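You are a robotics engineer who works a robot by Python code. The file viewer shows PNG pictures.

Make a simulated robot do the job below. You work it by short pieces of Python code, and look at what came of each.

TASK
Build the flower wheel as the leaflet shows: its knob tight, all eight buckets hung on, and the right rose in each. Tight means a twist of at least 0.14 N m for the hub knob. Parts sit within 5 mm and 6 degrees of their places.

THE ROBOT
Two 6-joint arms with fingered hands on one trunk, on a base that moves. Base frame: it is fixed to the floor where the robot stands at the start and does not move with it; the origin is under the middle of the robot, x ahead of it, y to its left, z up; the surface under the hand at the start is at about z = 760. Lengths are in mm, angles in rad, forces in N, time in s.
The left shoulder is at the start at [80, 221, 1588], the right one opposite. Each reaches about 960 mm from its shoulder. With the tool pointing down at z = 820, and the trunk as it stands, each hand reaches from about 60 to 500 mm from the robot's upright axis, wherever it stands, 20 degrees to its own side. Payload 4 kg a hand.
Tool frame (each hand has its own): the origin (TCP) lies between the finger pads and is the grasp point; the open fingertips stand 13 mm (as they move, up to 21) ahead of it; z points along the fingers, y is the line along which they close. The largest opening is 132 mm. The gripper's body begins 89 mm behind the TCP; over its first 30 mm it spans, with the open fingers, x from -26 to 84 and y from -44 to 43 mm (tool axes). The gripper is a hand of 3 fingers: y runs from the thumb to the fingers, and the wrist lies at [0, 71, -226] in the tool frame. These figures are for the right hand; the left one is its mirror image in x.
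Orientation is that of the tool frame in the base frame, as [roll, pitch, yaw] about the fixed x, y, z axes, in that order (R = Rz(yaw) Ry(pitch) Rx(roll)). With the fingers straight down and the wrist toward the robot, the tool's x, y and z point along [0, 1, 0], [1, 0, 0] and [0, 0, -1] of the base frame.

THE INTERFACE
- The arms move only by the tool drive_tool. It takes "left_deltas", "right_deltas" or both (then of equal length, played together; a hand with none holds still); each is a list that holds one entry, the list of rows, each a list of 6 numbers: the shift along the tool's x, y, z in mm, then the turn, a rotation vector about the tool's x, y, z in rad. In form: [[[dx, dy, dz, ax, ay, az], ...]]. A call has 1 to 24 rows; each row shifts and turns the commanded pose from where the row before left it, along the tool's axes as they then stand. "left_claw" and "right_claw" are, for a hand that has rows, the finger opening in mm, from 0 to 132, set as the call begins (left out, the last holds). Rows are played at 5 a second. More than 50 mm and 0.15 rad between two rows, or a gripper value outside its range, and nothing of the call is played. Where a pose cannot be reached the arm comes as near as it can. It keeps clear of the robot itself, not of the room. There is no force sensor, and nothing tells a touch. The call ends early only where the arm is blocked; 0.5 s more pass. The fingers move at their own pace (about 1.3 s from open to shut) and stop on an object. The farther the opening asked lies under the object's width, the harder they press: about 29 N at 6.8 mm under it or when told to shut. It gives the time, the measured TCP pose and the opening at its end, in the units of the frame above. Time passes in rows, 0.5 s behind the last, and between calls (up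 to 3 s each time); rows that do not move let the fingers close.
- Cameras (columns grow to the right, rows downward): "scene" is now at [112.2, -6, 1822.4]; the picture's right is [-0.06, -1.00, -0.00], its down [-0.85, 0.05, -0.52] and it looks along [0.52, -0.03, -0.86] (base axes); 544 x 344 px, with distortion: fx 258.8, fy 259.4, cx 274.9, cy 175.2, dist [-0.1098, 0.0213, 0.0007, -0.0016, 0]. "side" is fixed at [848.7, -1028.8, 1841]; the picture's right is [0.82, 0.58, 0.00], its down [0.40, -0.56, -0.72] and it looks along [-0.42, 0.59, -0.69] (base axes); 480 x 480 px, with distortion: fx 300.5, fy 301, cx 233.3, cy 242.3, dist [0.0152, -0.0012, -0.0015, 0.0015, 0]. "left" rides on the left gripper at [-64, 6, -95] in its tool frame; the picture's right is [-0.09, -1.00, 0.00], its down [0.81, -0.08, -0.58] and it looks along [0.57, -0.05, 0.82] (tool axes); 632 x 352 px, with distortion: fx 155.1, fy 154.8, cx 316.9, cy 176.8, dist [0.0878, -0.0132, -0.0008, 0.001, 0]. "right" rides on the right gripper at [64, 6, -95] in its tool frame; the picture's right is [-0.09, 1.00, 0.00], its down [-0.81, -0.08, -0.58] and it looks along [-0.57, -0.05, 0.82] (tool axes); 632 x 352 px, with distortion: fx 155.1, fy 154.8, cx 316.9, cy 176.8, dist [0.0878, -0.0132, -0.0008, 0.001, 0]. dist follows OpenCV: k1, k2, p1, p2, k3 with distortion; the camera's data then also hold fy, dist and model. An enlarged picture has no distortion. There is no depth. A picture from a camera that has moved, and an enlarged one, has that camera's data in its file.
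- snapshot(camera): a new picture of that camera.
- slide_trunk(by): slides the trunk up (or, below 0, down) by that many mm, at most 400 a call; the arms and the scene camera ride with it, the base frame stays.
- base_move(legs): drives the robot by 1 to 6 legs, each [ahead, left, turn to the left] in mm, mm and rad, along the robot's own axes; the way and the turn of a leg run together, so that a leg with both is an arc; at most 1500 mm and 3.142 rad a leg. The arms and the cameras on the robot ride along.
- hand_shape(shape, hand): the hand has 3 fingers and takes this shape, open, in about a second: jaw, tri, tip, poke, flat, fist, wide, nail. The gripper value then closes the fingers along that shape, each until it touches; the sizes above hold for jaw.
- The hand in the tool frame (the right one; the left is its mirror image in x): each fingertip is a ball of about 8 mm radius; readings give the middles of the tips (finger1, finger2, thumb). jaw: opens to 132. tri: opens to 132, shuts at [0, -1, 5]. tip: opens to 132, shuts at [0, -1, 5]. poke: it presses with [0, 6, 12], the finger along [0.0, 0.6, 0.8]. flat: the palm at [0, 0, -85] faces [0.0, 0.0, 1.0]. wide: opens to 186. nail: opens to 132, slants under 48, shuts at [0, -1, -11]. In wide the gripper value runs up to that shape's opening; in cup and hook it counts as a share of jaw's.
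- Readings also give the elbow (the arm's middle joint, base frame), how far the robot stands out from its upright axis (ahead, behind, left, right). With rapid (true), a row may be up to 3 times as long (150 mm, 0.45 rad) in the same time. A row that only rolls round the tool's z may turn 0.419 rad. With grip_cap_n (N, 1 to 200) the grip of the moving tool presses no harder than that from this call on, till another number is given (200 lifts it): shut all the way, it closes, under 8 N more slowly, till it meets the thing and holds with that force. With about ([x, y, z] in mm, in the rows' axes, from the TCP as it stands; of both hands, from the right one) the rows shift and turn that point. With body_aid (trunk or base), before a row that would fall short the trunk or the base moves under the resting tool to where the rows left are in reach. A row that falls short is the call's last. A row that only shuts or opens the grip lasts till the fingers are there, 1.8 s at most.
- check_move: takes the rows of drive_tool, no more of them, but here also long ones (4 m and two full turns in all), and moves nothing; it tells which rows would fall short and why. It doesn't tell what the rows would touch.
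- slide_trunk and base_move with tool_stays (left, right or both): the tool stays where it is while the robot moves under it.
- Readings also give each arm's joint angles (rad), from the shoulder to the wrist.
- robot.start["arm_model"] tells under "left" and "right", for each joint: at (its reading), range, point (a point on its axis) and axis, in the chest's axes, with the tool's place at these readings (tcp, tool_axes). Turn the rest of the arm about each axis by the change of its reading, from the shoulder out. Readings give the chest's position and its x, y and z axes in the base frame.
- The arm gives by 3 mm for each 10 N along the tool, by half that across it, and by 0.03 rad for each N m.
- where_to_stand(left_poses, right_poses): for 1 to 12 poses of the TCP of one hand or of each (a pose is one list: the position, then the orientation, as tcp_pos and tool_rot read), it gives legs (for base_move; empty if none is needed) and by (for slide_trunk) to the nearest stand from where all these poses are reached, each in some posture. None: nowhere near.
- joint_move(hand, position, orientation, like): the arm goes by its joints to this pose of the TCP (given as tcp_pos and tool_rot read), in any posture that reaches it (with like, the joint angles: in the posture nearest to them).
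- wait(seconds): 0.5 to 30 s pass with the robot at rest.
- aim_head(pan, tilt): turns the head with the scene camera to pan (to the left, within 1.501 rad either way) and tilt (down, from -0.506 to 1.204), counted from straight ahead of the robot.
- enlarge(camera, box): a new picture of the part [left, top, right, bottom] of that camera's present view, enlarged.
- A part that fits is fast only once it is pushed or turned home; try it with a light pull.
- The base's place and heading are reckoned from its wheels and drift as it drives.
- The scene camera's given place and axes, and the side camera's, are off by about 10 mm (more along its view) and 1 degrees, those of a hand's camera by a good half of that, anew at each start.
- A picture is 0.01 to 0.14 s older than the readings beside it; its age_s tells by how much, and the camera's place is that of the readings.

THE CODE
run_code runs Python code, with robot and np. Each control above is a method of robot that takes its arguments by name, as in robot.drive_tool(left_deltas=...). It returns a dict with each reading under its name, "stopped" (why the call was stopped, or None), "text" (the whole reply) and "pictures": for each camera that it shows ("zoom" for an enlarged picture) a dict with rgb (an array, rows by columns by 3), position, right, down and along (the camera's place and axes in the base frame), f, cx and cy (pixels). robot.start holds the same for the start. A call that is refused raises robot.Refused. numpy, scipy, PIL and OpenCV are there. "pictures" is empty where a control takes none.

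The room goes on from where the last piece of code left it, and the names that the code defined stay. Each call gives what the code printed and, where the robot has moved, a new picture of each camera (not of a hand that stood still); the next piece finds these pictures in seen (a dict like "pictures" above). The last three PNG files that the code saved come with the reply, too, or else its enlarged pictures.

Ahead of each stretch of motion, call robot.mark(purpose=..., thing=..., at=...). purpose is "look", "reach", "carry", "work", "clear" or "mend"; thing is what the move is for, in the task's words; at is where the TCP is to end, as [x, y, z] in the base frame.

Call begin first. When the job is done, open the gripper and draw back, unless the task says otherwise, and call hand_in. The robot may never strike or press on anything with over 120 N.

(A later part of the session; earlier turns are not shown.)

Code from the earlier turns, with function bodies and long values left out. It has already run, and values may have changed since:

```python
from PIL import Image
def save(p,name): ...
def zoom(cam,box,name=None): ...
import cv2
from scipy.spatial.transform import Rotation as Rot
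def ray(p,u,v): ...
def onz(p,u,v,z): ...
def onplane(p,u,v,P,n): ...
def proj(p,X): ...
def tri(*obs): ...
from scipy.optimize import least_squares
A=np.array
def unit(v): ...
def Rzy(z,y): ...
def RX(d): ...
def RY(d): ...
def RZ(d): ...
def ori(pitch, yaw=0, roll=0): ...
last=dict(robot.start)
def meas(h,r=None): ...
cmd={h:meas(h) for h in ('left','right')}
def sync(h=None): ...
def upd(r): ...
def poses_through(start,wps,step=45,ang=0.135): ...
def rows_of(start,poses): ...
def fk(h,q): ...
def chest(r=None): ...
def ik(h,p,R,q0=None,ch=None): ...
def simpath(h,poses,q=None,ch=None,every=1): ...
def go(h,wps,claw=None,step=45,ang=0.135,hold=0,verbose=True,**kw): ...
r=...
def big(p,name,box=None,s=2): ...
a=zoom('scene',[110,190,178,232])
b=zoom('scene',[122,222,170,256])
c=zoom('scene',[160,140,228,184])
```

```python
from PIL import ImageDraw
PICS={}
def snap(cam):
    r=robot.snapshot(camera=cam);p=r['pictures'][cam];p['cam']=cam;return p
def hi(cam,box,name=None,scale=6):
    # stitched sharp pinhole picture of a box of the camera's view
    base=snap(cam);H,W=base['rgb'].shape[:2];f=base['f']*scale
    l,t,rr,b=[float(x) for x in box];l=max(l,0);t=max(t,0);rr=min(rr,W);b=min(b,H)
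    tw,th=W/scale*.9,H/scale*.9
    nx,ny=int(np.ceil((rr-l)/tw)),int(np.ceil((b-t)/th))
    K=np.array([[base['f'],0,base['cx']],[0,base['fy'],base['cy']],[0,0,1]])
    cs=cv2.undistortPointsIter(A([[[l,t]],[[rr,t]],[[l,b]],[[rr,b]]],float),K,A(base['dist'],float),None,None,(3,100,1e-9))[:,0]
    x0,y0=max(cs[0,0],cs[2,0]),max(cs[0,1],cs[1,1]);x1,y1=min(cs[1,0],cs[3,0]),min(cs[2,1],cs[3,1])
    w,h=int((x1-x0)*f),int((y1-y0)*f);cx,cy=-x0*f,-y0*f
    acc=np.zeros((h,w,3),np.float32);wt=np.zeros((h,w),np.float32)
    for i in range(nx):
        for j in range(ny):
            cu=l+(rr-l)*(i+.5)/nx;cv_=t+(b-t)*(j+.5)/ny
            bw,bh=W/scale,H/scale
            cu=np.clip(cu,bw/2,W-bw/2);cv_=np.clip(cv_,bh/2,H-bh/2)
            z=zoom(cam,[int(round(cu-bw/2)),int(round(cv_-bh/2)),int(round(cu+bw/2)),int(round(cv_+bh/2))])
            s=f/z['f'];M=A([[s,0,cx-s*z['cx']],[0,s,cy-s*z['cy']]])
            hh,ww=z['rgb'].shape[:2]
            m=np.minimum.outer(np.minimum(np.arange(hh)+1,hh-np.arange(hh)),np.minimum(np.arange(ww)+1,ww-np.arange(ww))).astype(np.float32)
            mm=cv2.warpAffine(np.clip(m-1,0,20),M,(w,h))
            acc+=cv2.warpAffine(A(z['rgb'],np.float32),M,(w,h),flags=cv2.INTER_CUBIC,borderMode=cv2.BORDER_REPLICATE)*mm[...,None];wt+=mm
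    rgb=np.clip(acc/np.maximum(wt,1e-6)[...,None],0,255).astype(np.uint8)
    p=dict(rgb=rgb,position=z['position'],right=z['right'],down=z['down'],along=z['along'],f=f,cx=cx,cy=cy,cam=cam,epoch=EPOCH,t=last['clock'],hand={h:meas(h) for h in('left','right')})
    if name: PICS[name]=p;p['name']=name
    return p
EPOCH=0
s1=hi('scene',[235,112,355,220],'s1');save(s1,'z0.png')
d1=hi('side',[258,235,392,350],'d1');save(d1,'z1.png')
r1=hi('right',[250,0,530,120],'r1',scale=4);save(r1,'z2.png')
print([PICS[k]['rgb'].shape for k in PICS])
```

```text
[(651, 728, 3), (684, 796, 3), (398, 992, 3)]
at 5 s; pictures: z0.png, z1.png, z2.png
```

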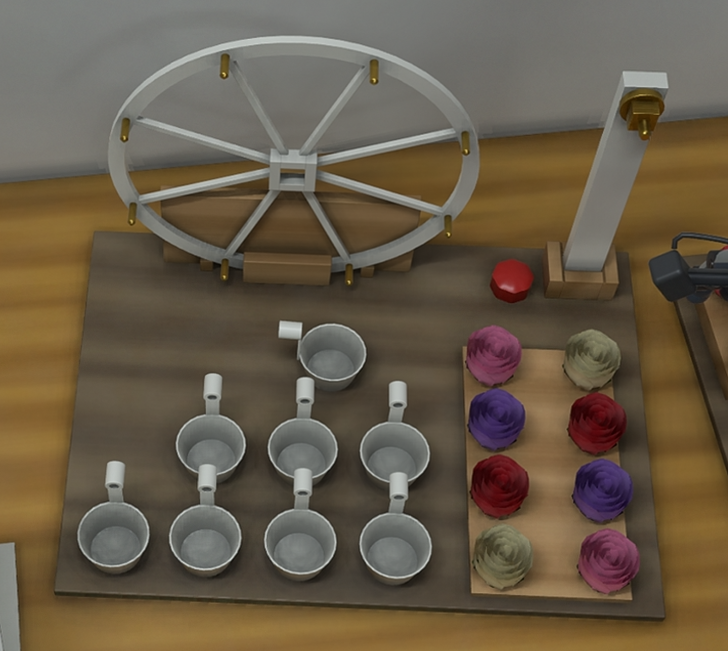

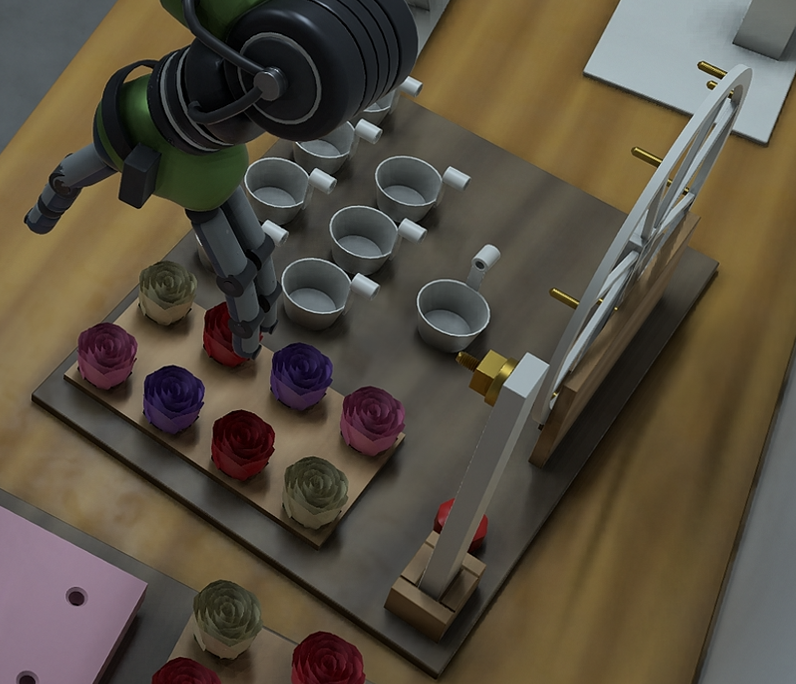

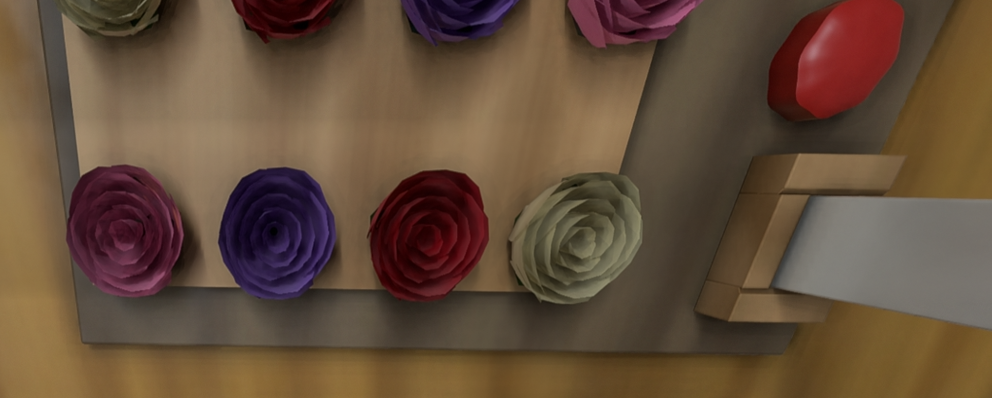

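```python
s2=hi('scene',[40,100,240,200],'s2');save(s2,'z0.png')
d2=hi('side',[300,120,425,275],'d2');save(d2,'z1.png')
l2=hi('left',[335,0,475,170],'l2',scale=4);save(l2,'z2.png')
print([PICS[k]['rgb'].shape for k in PICS])
```

```text
[(651, 728, 3), (684, 796, 3), (398, 992, 3), (604, 1325, 3), (918, 736, 3), (604, 490, 3)]
at 5 s; pictures: z0.png, z1.png, z2.png
```

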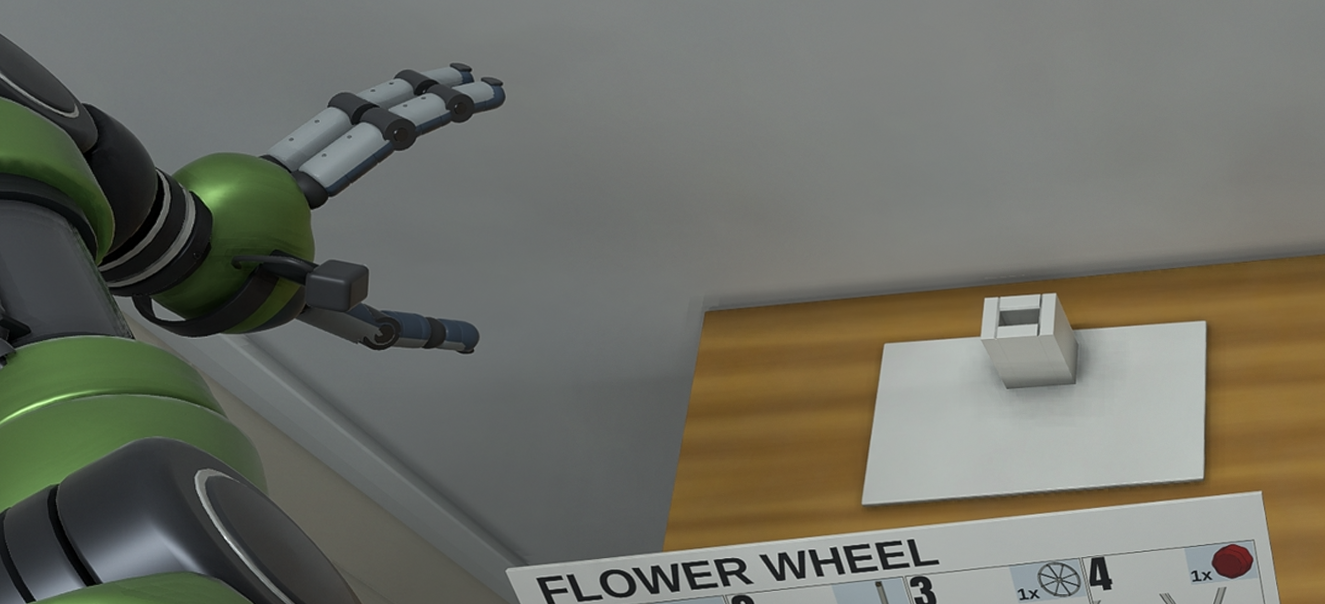

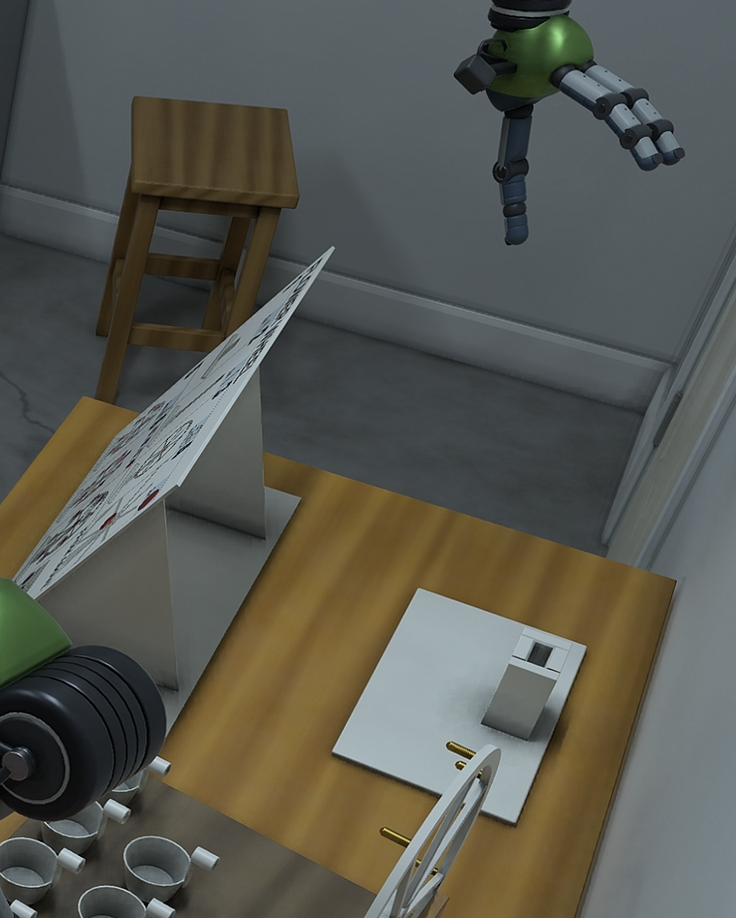

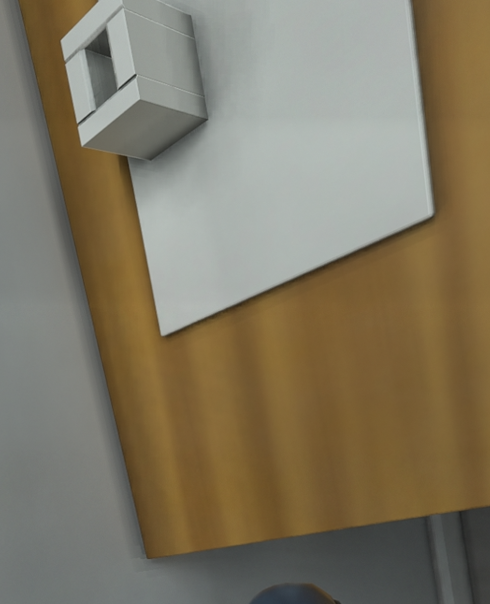

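```python
OBS={} # (pic,point)->(u,v)
def add(pic,**pts):
    for k,v in pts.items(): OBS[(pic,k)]=A(v,float)
def sheet(pics,name,r=12,s=7,cols=7,keys=None):
    ks=keys or [k for k in OBS if k[0] in pics]
    n=len(ks);rows=(n+cols-1)//cols;w=2*r*s
    im=Image.new('RGB',(cols*(w+4),rows*(w+4)))
    for i,k in enumerate(ks):
        u,v=OBS[k];src=PICS[k[0]]['rgb']
        M=A([[s,0,w/2-s*u],[0,s,w/2-s*v]],float)
        c=cv2.warpAffine(np.ascontiguousarray(src),M,(w,w),flags=cv2.INTER_CUBIC).astype(float)
        lo,hi_=np.percentile(c,1),np.percentile(c,99.5);c=np.clip((c-lo)/(hi_-lo+1)*240+8,0,255).astype(np.uint8)
        t=Image.fromarray(c);d=ImageDraw.Draw(t);h=w/2
        for a,b in [(-28,-7),(7,28)]:
            d.line([h+a,h,h+b,h],fill=(0,255,255));d.line([h,h+a,h,h+b],fill=(0,255,255))
        d.point([h,h],fill=(255,0,0));d.text((2,2),f'{k[0]} {k[1]}',fill=(255,255,0))
        im.paste(t,((i%cols)*(w+4),(i//cols)*(w+4)))
    im.save(name)
add('s1',bFL=(55,591),bFR=(664,612),bBL=(94,232),bBR=(629,252),pFL=(624,87),pFR=(667,88),pBL=(623,71),pBR=(666,73),rFR=(632,598),rBL=(462,347),hFR=(619,284),hFL=(548,281),hBL=(545,242))
add('d1',bFR=(32,397),bBR=(436,675),bBL=(718,262),pFR=(503,386),pBR=(526,397),pBL=(547,362),pFL=(526,352),rFR=(64,376),rBL=(405,434),hFR=(390,587),hFL=(433,531),hBL=(487,563))
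add('r1',bFR=(82,343),bBR=(783,353),hFR=(729,321),hFL=(798,153),hBL=(907,156))
add('s2',plFL=(862,503),plFR=(1204,478),plBL=(884,344),plBR=(1206,321),sFL=(980,339),sFR=(1055,335),sBL=(984,298),sBR=(1057,293),tBL=(705,311),lTL=(506,568),lTR=(1261,492),LF1=(462,75),LF2=(491,94),LT=(465,335),sbFR=(1075,383),sbFL=(1006,388))
add('d2',plFL=(419,589),plFR=(332,751),plBL=(586,646),plBR=(516,821),sFL=(526,627),sFR=(508,663),sBL=(573,643),sBR=(556,680),tBL=(675,580),lTL=(334,247),lTR=(177,487),LF1=(672,154),LF2=(649,158),LT=(517,233),sbFR=(482,724))
add('l2',plFL=(433,214),plBL=(162,335),sFL=(140,101),sBL=(82,147),sBR=(61,41),tBL=(147,557),sbFL=(207,120))
sheet(['s1','d1','r1'],'z0.png');sheet(['s2','d2','l2'],'z1.png')
```

```text
at 5 s; pictures: z0.png, z1.png
```

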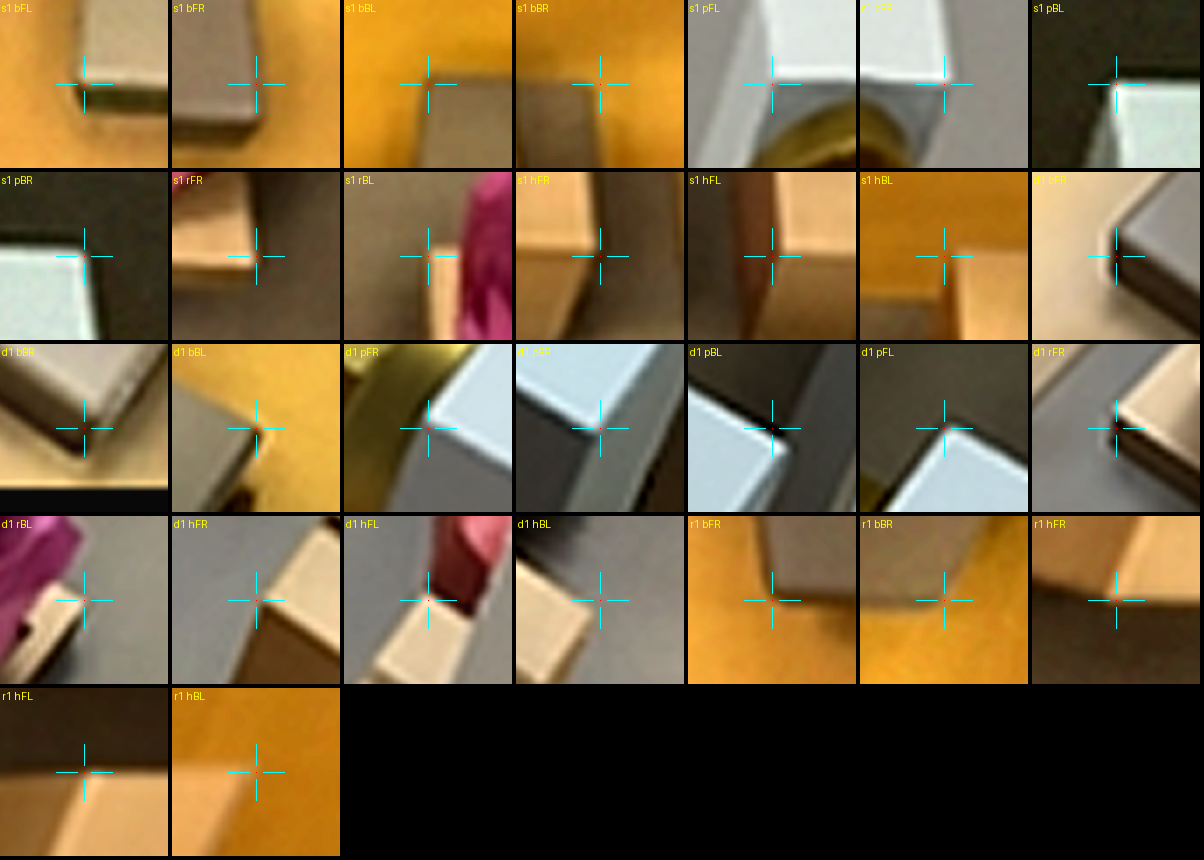

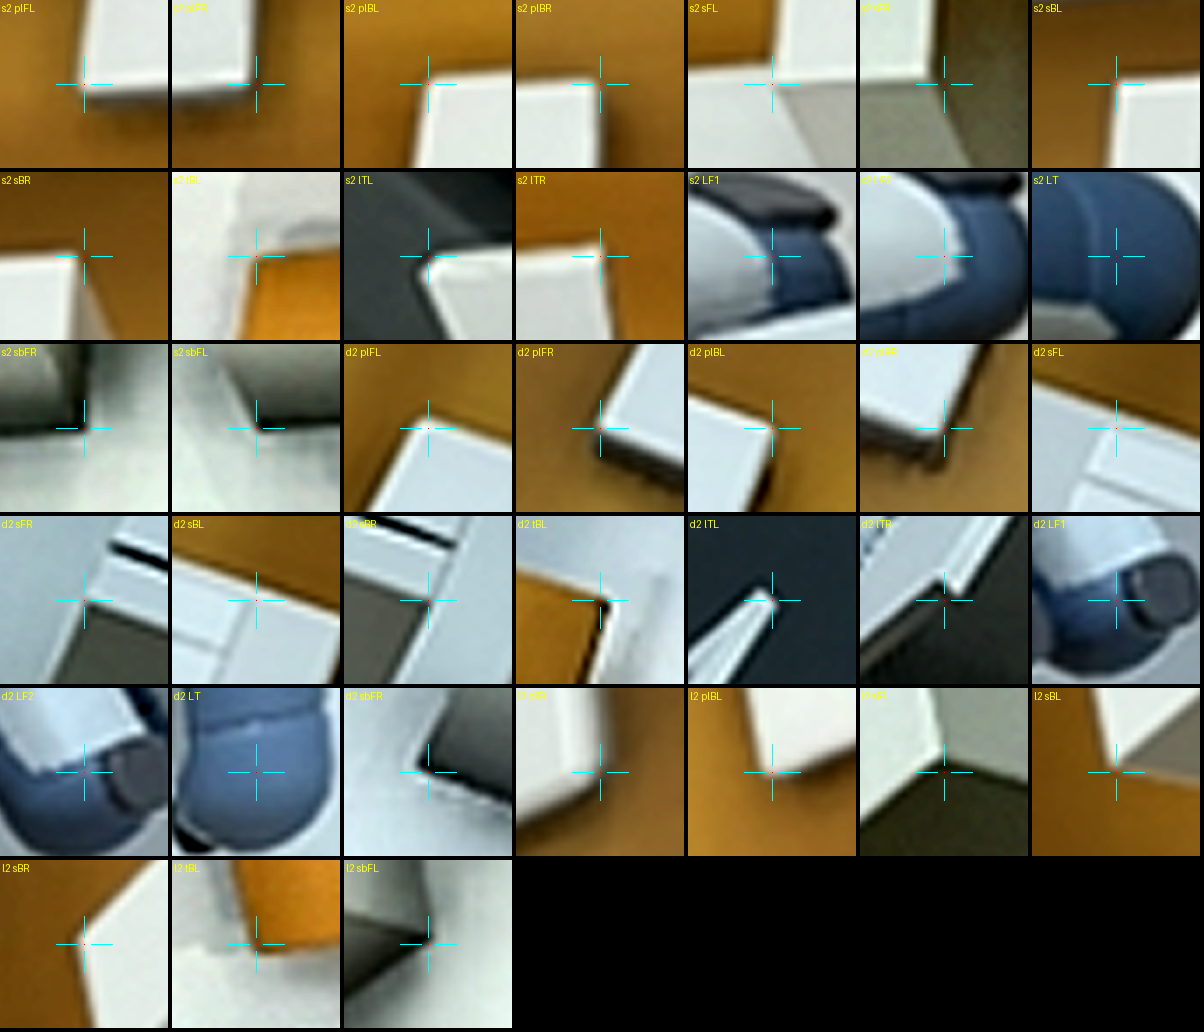

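```python
def adj(pic,**d):
    for k,v in d.items(): OBS[(pic,k)]=OBS[(pic,k)]+A(v)/7.
adj('s1',bFL=(-6,0),bFR=(6,32),bBL=(-2,-10),bBR=(-8,-5),pFL=(0,-3),pFR=(7,-3),pBL=(-2,-2),pBR=(1,-4),rFR=(0,9),rBL=(0,-10),hFR=(-4,-6),hFL=(8,-3),hBL=(10,-6))
adj('d1',bFR=(0,-25),bBR=(5,-5),bBL=(6,3),pFR=(-3,-3),pBR=(0,7),pBL=(18,18),pFL=(6,-3),rFR=(-2,-17),rBL=(0,2),hFR=(6,2),hFL=(-2,-8),hBL=(-10,14))
adj('r1',bFR=(-2,3),bBR=(0,10),hFR=(-4,3),hFL=(3,-2),hBL=(-3,-6))
adj('s2',plFL=(-6,8),plFR=(-2,2),plBL=(-3,-9),plBR=(-3,-6),sFL=(3,0),sFR=(-8,-4),sBL=(-2,-4),sBR=(-5,-3),tBL=(-5,0),lTL=(-8,5),lTR=(0,-8),LF1=(12,18),LF2=(-5,5),LT=(-5,0),sbFR=(2,4),sbFL=(0,4))
adj('d2',plFL=(-8,-11),plFR=(-5,-2),plBL=(2,-2),plBR=(-2,10),sFL=(-5,-4),sFR=(0,0),sBL=(-6,-8),sBR=(3,2),tBL=(6,0),lTL=(-6,-4),lTR=(8,-6),LF1=(-10,-2),LF2=(-5,3),LT=(0,2),sbFR=(-8,-2))
adj('l2',plFL=(0,3),plBL=(-6,3),sFL=(0,-12),sBL=(-4,-4),sBR=(-6,-6),tBL=(-5,8),sbFL=(5,-8))
l3=hi('left',[160,120,450,230],'l3',scale=4);save(l3,'z0.png')
r3=hi('right',[180,120,470,230],'r3',scale=4);save(r3,'z1.png')
def tips(h,r=None):
    r=r or last;p,R=meas(h,r);return [p+R@A(t) for t in r[h+'_fingertips']]
print(proj(l3,tips('left')),proj(r3,tips('right')))
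print(proj(s2,tips('left')),proj(d2,tips('left')),proj(d1,tips('right')))
s3=hi('scene',[330,130,400,225],'s3');big(s3,'z2.png')
print(proj(s3,tips('right'))*2)
```

```text
[[181.16  97.07]
 [212.89 210.24]
 [989.22 222.15]] [[936.12  90.17]
 [901.34 204.19]
 [125.36 215.77]]
[[516.12 142.34]
 [484.54 127.6 ]
 [487.05 377.43]] [[626.84 170.28]
 [649.   164.12]
 [498.28 242.36]] [[246.53 324.6 ]
 [228.63 349.25]
 [ 24.6  223.96]]
[[259.55 427.14]
 [330.49 422.94]
 [404.47 832.33]]
at 5 s; pictures: z0.png, z1.png, z2.png
```

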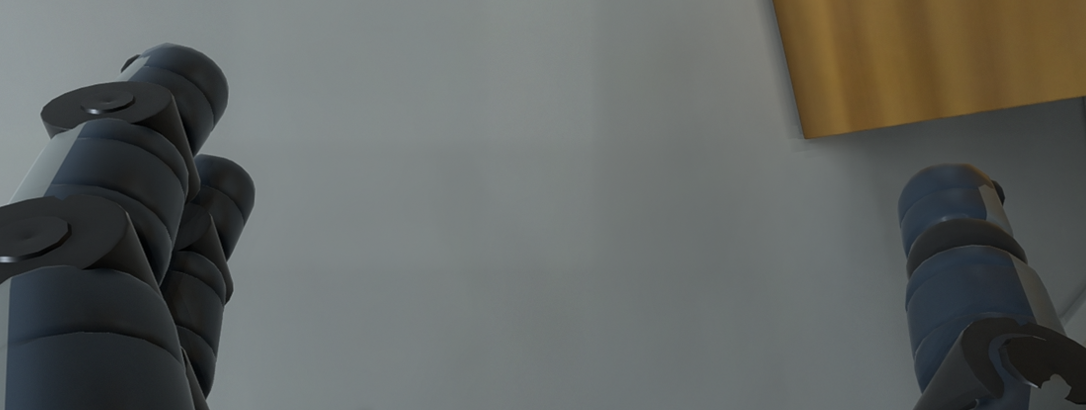

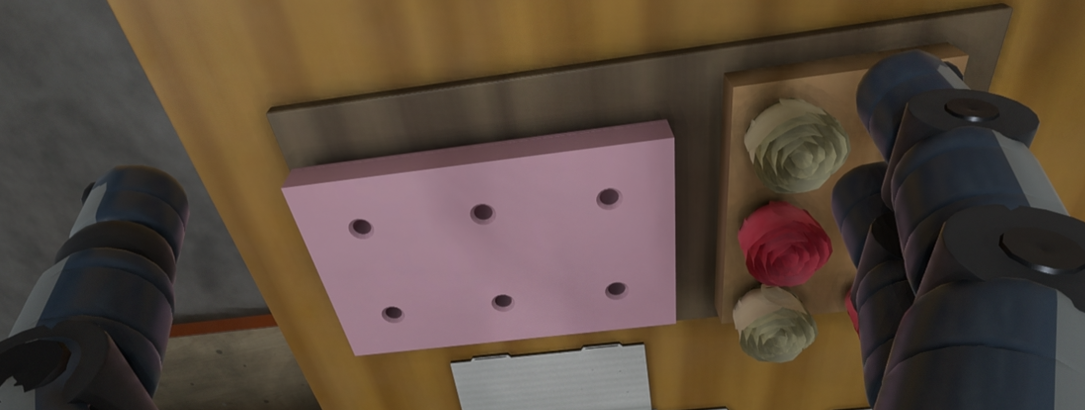

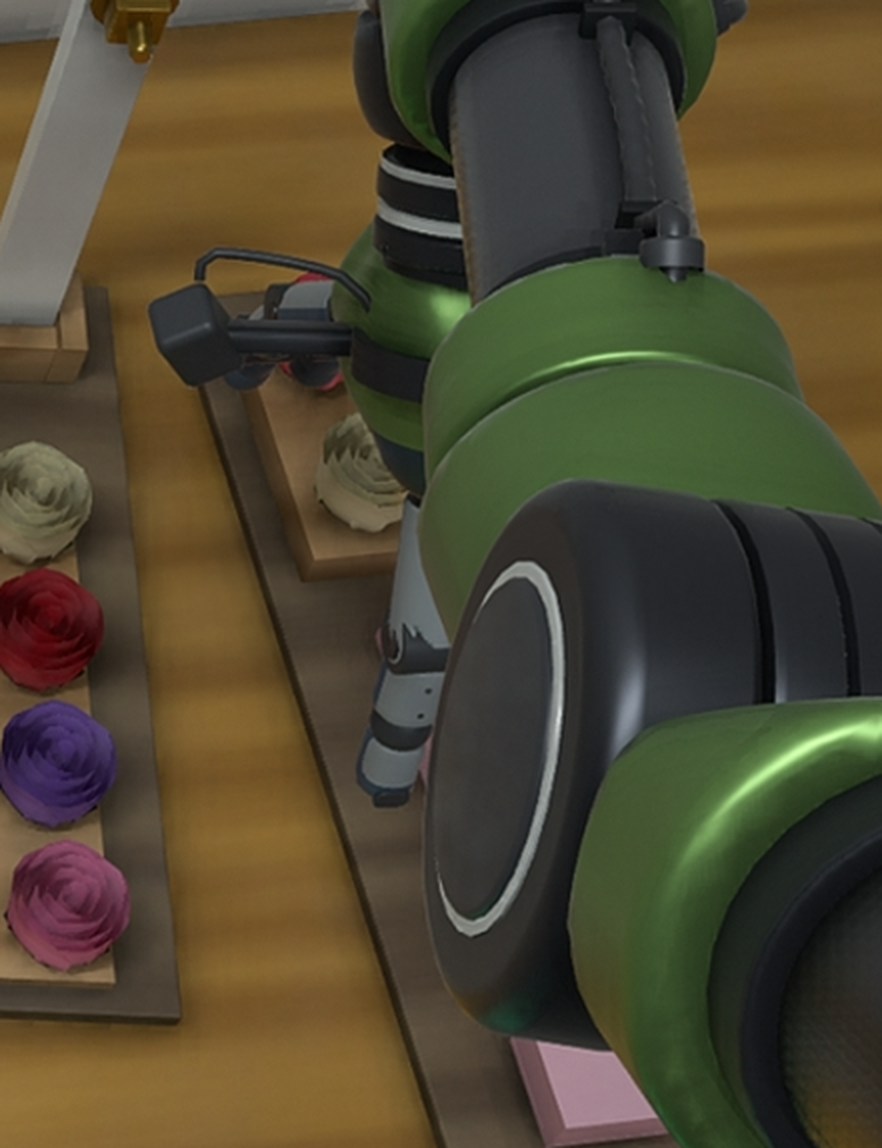

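```python
for pic in('s2','d2'):
    OBS[(pic,'LF1')],OBS[(pic,'LF2')]=OBS[(pic,'LF2')],OBS[(pic,'LF1')]
add('s3',RF1=(124,182.5),RF2=(157.5,181),RT=(193.5,386.5))
add('d1',RF2=(247,346),RT=(39,221),RF1=(266,322))
add('r3',f1=(360,227.5),f2=(482.5,213),f3=(609,197.5),f4=(393,313.5),f5=(502.5,301.5),f6=(616.5,290))
d3=hi('side',[210,295,325,400],'d3');save(d3,'z0.png')
from scipy.ndimage import gaussian_filter,map_coordinates
def grad_search(p,uv,n,w,sig=0.8,pol=0):
    key='_g%.1f'%sig
    if key not in p: p[key]=[gaussian_filter(A(p['rgb'][...,c],float),sig) for c in range(3)]
    ts=np.arange(-w-1,w+1.01,.25);P=uv[:,None,:]+ts[None,:,None]*n[:,None,:]
    v=np.stack([map_coordinates(g,[P[...,1],P[...,0]],order=1,mode='nearest') for g in p[key]],-1)
    d=(v[:,8:]-v[:,:-8]);ts=ts[4:-4]
    g=np.linalg.norm(d,axis=-1)
    if pol: g=g*(np.sign(d.sum(-1))==pol)
    i=g.argmax(1);ii=np.clip(i,2,len(ts)-3);k=np.arange(len(i))
    a,b,c=g[k,ii-2],g[k,ii],g[k,ii+2];off=np.clip((a-c)/(2*(a-2*b+c)-1e-9),-1,1)*.5
    H,W=p['rgb'].shape[:2]
    ok=(i>0)&(i<len(ts)-1)&(uv[:,0]>2)&(uv[:,1]>2)&(uv[:,0]<W-3)&(uv[:,1]<H-3)
    return uv+(ts[ii]+off)[:,None]*n,g[k,i]*ok
SIL=[]
def sil(pic,h,i,c,rad,a0,a1,w=9):
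    an=np.radians(np.linspace(a0,a1,14));n=np.stack([np.cos(an),-np.sin(an)],1)
    q,g=grad_search(PICS[pic],A(c)+n*A(rad),n,w,1.2)
    SIL.append((pic,tips(h)[i],q[g>8]))
sil('l3','left',0,(180,90),(48,46),-25,120);sil('l3','left',1,(213,196),(42,41),-25,105);sil('l3','left',2,(950,208),(51,45),60,195)
sil('r3','right',0,(906,98),(49,46),55,205);sil('r3','right',1,(874,204),(42,41),80,205);sil('r3','right',2,(137,209),(51,45),-15,120)
for nm,f in(('l3','z1.png'),('r3','z2.png')):
    im=Image.fromarray(PICS[nm]['rgb']);d=ImageDraw.Draw(im)
    for pic,_,q in SIL:
        if pic==nm:
            for u,v in q: d.ellipse([u-1,v-1,u+1,v+1],fill=(255,0,0))
    im.save(f)
```

```text
at 5 s; pictures: z0.png, z1.png, z2.png
```

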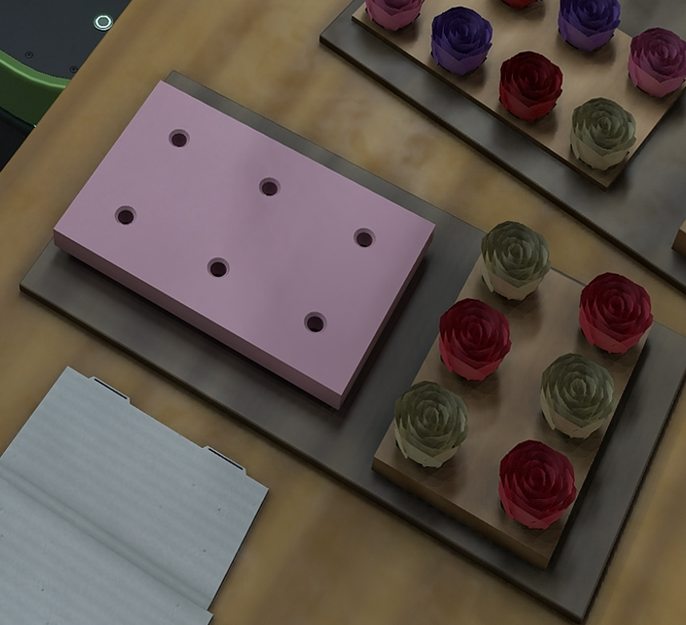

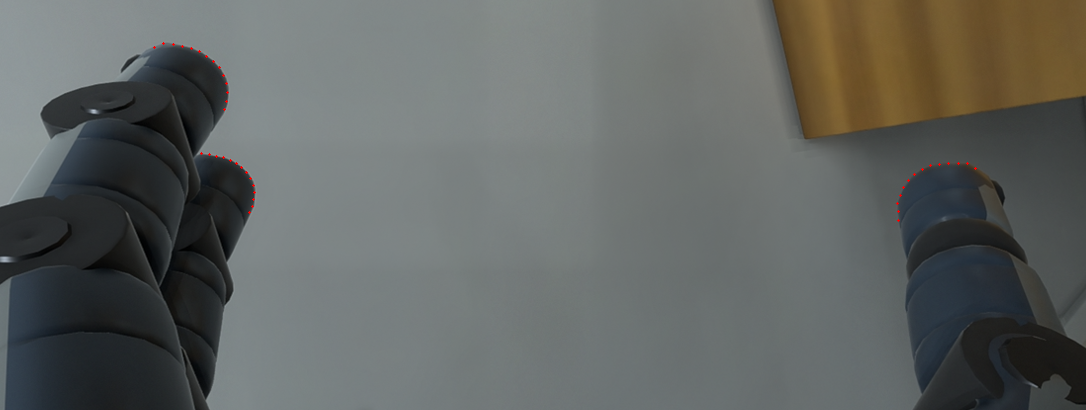

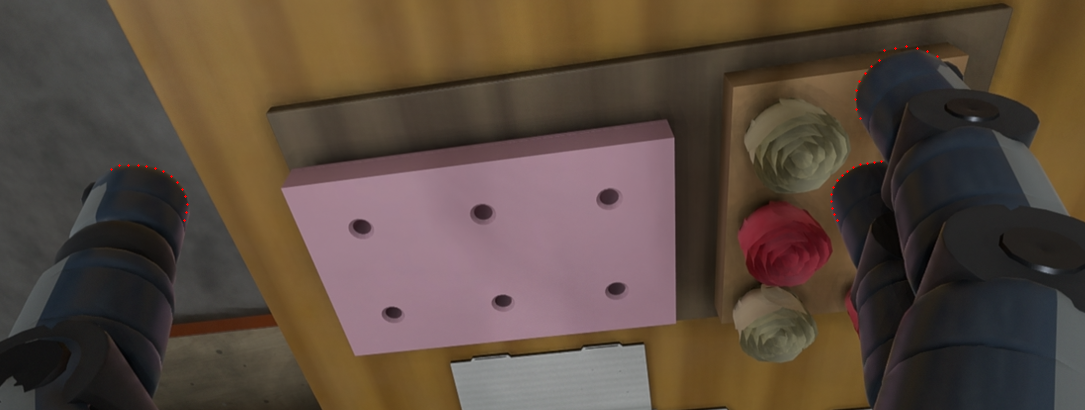

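```python
add('d3',f1=(178.5,138),f2=(269.5,187),f3=(364.5,237.5),f4=(125.5,215),f5=(218,267),f6=(315,321.5),fA=(163,81.5),fB=(434.5,225),fC=(341,397),fD=(54,229.5))
add('r3',fA=(282,188),fB=(674,138),fC=(675.5,323),fD=(355.5,355))
# start pictures of the left hand (low resolution)
p=dict(robot.start['pictures']['left']);p.update(cam='left',epoch=0,t=0.0,name='l0');PICS['l0']=p
add('l0',bFL=(335,112),bBL=(126,63),plFR=(255,158.5),plFL=(267.5,231))
KNOWN={}
for n,t in zip(['LF1','LF2','LT'],tips('left')): KNOWN[n]=t
for n,t in zip(['RF1','RF2','RT'],tips('right')): KNOWN[n]=t
CAMS=['scene','side','left','right']
CAL={c:np.zeros(6) for c in CAMS}   # translation mm (camera axes), rotation deg (camera axes)
EP={0:np.zeros(3)}                  # base drift per epoch: x,y,heading(deg), about the robot's place
EPC={0:np.zeros(2)}
JIT={}                              # reading noise per (camera, time)
PTS={}
def cor(p,cal=None,ep=None,jit=None):
    cal=CAL if cal is None else cal;ep=EP if ep is None else ep;jit=JIT if jit is None else jit
    B=np.stack([p['right'],p['down'],p['along']],1);u,_,vt=np.linalg.svd(B);B=u@vt
    c=cal[p['cam']];o=A(p['position'])+B@c[:3];B=B@Rot.from_rotvec(np.radians(c[3:])).as_matrix()
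    j=jit.get((p['cam'],p['t']))
    if j is not None: o=o+j[:3];B=Rot.from_rotvec(np.radians(j[3:])).as_matrix()@B
    if p['cam']!='side' and p['epoch']:
        e=ep[p['epoch']];Z=RZ(e[2]);c0=np.r_[EPC[p['epoch']],0];o=Z@(o-c0)+c0+[e[0],e[1],0];B=Z@B
    q=dict(p);q.update(position=o,right=B[:,0],down=B[:,1],along=B[:,2]);return q
STRUCT=[]
def level(*n,s=.3): STRUCT.append(lambda P,n=n,s=s:[(P[k][2]-P[n[0]][2])/s for k in n[1:]])
def vert(a,b,s=.3): STRUCT.append(lambda P:list((P[a]-P[b])[:2]/s))
def rect(a,b,c,d,s=.3):
    STRUCT.append(lambda P:list((P[a]+P[c]-P[b]-P[d])/s)+[np.dot(unit(P[b]-P[a]),P[d]-P[a])/s/max(1,np.linalg.norm(P[d]-P[a])/np.linalg.norm(P[b]-P[a]))]);level(a,b,c,d,s=s)
rect('bFL','bFR','bBR','bBL');rect('plFL','plFR','plBR','plBL');rect('sFL','sFR','sBR','sBL');rect('pFL','pFR','pBR','pBL',s=.6);rect('fA','fB','fC','fD')
level('f1','f2','f3','f4','f5','f6');level('hFR','hFL','hBL');level('lTL','lTR',s=1);level('rFR','rBL');vert('sFR','sbFR');vert('sFL','sbFL');level('sbFR','sbFL','plFL',s=.5)
SIG={'l0':0.8}
def ba(verbose=True,extra=None):
    names=sorted({k[1] for k in OBS})
    for n in names:
        if n not in PTS:
            o=[(cor(PICS[k[0]]),*OBS[k]) for k in OBS if k[1]==n]
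            PTS[n]=KNOWN[n].copy() if n in KNOWN else (tri(*o)[0] if len(o)>1 else onz(*o[0],770))
    eps=[e for e in EP if e];pics=sorted({k[0] for k in OBS}|{s[0] for s in SIL})
    js=sorted({(PICS[k]['cam'],PICS[k]['t']) for k in pics if PICS[k]['cam']!='side'})
    byp={k:[o[1] for o in OBS if o[0]==k] for k in pics}
    def unpack(x):
        cal={c:x[6*i:6*i+6] for i,c in enumerate(CAMS)};i=24;rad=x[i];i+=1
        ep={0:np.zeros(3)}
        for e in eps: ep[e]=x[i:i+3];i+=3
        jit={}
        for j in js: jit[j]=x[i:i+6];i+=6
        return cal,rad,ep,jit,{n:x[i+3*k:i+3*k+3] for k,n in enumerate(names)}
    def f(x,rep=False):
        cal,rad,ep,jit,P=unpack(x);out=[];C={k:cor(PICS[k],cal,ep,jit) for k in pics}
        for k in pics:
            if not byp[k]: continue
            e=proj(C[k],[P[n] for n in byp[k]])-A([OBS[(k,n)] for n in byp[k]])
            sg=A([1.5 if n in KNOWN else SIG.get(k,.7) for n in byp[k]])[:,None]
            out+=list((e/sg).ravel())
            if rep: print(k,'rms',round(float(np.sqrt((e**2).mean())),2),{n:list(v.round(1)) for n,v in zip(byp[k],e) if np.linalg.norm(v)>1.8})
        for k,T,q in SIL:
            c=C[k];d=((q[:,0]-c['cx'])/c['f'])[:,None]*c['right']+((q[:,1]-c['cy'])/c['f'])[:,None]*c['down']+c['along'];d/=np.linalg.norm(d,axis=1)[:,None]
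            j=jit[(c['cam'],c['t'])];p0=A(PICS[k]['position']);T2=p0+j[:3]+Rot.from_rotvec(np.radians(j[3:])).apply(T-p0)
            e=np.linalg.norm(np.cross(d,T2-c['position']),axis=1)-rad;out+=list(e/1.2)
            if rep: print('sil',k,round(float(e.mean()),2),round(float(e.std()),2))
        for n in names:
            if n in KNOWN: out+=list((P[n]-KNOWN[n])/.8)
        for s in STRUCT: out+=s(P)
        for c in CAMS: out+=list(cal[c]/(A([8,8,12,.8,.8,.8]) if c in('scene','side') else A([4,4,6,.5,.5,.5])))
        for e in eps: out+=list(ep[e]/A([15,15,1.5]))
        for j in js: out+=list(jit[j]/A([.4,.4,.4,.07,.07,.07]))
        out.append((rad-8.3)/.4)
        return A(out)
    x0=np.concatenate([CAL[c] for c in CAMS]+[[8.3]]+[EP[e] for e in eps]+[JIT.get(j,np.zeros(6)) for j in js]+[PTS[n] for n in names])
    s=least_squares(f,x0,loss='soft_l1',f_scale=2.,x_scale='jac',max_nfev=30)
    cal,rad,ep,jit,P=unpack(s.x);CAL.update(cal);EP.update(ep);JIT.update(jit);PTS.update(P)
    sd=np.sqrt(np.diag(np.linalg.pinv(s.jac.T@s.jac)))
    if verbose: f(s.x,True)
    for i,c in enumerate(CAMS): print(c,cal[c],'+-',sd[6*i:6*i+6])
    print('rad',rad,'ep',ep,'cost',s.cost,len(s.fun),len(s.x))
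import time;t0=time.time();ba();print(time.time()-t0)
for n in sorted(PTS): print(n,PTS[n])
```

```text
d1 rms 0.98 {'bBR': [np.float64(2.2), np.float64(-0.2)], 'RF2': [np.float64(-2.0), np.float64(1.6)], 'RF1': [np.float64(-3.0), np.float64(1.4)]}
d2 rms 0.81 {'LF1': [np.float64(0.1), np.float64(2.9)], 'LF2': [np.float64(0.8), np.float64(2.1)]}
d3 rms 0.46 {}
l0 rms 1.05 {'plFR': [np.float64(-2.2), np.float64(0.4)]}
l2 rms 0.38 {}
r1 rms 0.27 {}
r3 rms 0.3 {}
s1 rms 0.36 {}
s2 rms 0.73 {'LF2': [np.float64(-2.9), np.float64(0.8)], 'LT': [np.float64(-1.6), np.float64(-0.8)]}
s3 rms 0.77 {}
sil l3 -0.51 0.16
sil l3 -0.06 0.08
sil l3 0.61 0.4
sil r3 -0.1 0.33
sil r3 -0.26 0.11
sil r3 0.28 0.26
scene [ 1.45 11.01  8.17 -0.4   0.22 -0.4 ] +- [2.2  1.89 1.07 0.15 0.13 0.09]
side [-3.86  0.29 11.91 -0.13 -0.14 -0.13] +- [1.83 1.98 2.14 0.09 0.08 0.06]
left [ 5.96  1.93 -6.75 -0.49 -0.39 -0.15] +- [0.62 0.49 0.62 0.14 0.16 0.11]
right [-0.12  1.16 -7.03 -0.06  0.43 -0.33] +- [0.62 0.55 0.56 0.18 0.18 0.1 ]
rad 8.157511443323173 ep {0: array([0., 0., 0.])} cost 67.33000328368277 397 175
17.255475997924805
LF1 [ 738.25  524.6  1175.15]
LF2 [ 750.74  543.6  1175.67]
LT [ 661.28  582.07 1062.06]
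RF1 [ 655.59 -343.81  966.79]
RF2 [ 655.11 -366.63  967.45]
RT [ 505.33 -355.14  968.55]
bBL [868.06  62.1  771.86]
bBR [ 824.64 -373.69  771.81]
bFL [551.21  93.7  771.8 ]
bFR [ 507.94 -342.    771.75]
f1 [ 485.12 -483.64  801.47]
f2 [ 552.8  -479.43  801.45]
f3 [ 620.24 -474.88  801.51]
f4 [ 489.88 -549.08  801.42]
f5 [ 557.01 -544.61  801.44]
f6 [ 624.46 -540.44  801.61]
fA [ 450.98 -454.53  801.63]
fB [ 652.15 -442.    801.7 ]
fC [ 660.67 -570.97  801.57]
fD [ 459.17 -583.42  801.53]
hBL [ 820.96 -301.33  797.01]
hFL [ 782.86 -297.42  796.83]
hFR [ 777.68 -351.71  796.94]
lTL [ 525.21  541.12 1025.41]
lTR [ 553.35  121.86 1024.97]
pBL [ 807.29 -312.49 1011.92]
pBR [ 804.66 -341.86 1011.84]
pFL [ 793.81 -311.19 1011.71]
pFR [ 791.25 -340.73 1011.57]
plBL [852.75 471.73 768.73]
plBR [862.03 213.23 768.74]
plFL [704.18 466.45 768.7 ]
plFR [713.27 207.85 768.65]
rBL [ 737.59 -224.82  778.12]
rFR [ 519.76 -318.22  778.1 ]
sBL [841.29 370.03 838.42]
sBR [843.45 315.26 838.21]
sFL [803.08 368.5  838.22]
sFR [805.18 313.65 838.05]
sbFL [803.15 368.39 769.13]
sbFR [805.28 313.73 768.96]
tBL [896.35 625.35 763.29]
at 5 s; pictures: none, as the robot has not moved
```

```python
def C(n): return cor(PICS[n])
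def crop(pic,box,s,name=None,pts=None,lines=None,grid=0,gain=1):
    p=PICS[pic] if isinstance(pic,str) else pic
    l,t,r_,b=box;w,h=int((r_-l)*s),int((b-t)*s)
    c=cv2.warpAffine(np.ascontiguousarray(p['rgb']),A([[s,0,-s*l],[0,s,-s*t]],float),(w,h),flags=cv2.INTER_CUBIC)
    if gain!=1: c=np.clip(c.astype(float)*gain,0,255).astype(np.uint8)
    im=Image.fromarray(c);d=ImageDraw.Draw(im);cp=cor(p)
    if grid:
        for u in range(int(np.ceil(l/grid))*grid,int(r_),grid): d.line([(u-l)*s,0,(u-l)*s,6],fill=(255,255,0));d.text(((u-l)*s+2,5),str(u),fill=(255,255,0))
        for v in range(int(np.ceil(t/grid))*grid,int(b),grid): d.line([0,(v-t)*s,6,(v-t)*s],fill=(255,255,0));d.text((8,(v-t)*s-4),str(v),fill=(255,255,0))
    for L in (lines or []):
        uv=(proj(cp,L)-[l,t])*s;d.line([tuple(x) for x in uv],fill=(0,255,255))
    if pts is not None:
        for u,v in (proj(cp,pts)-[l,t])*s: d.ellipse([u-1.5,v-1.5,u+1.5,v+1.5],fill=(255,0,255))
    if name: im.save(name)
    return im
def side_by(ims,name):
    im=Image.new('RGB',(sum(i.width+4 for i in ims),max(i.height for i in ims)));x=0
    for i in ims: im.paste(i,(x,0));x+=i.width+4
    im.save(name)
crop('s1',(90,20,490,300),3,'z0.png',gain=1.2)
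side_by([crop('s1',(600,60,690,160),6,gain=1.4),crop('d1',(450,335,560,425),6,gain=1.6)],'z1.png')
side_by([crop('s1',(260,300,440,500),3,gain=1.3),crop('d1',(270,145,510,360),3,gain=1.5)],'z2.png')
```

```text
at 5 s; pictures: z0.png, z1.png, z2.png
```

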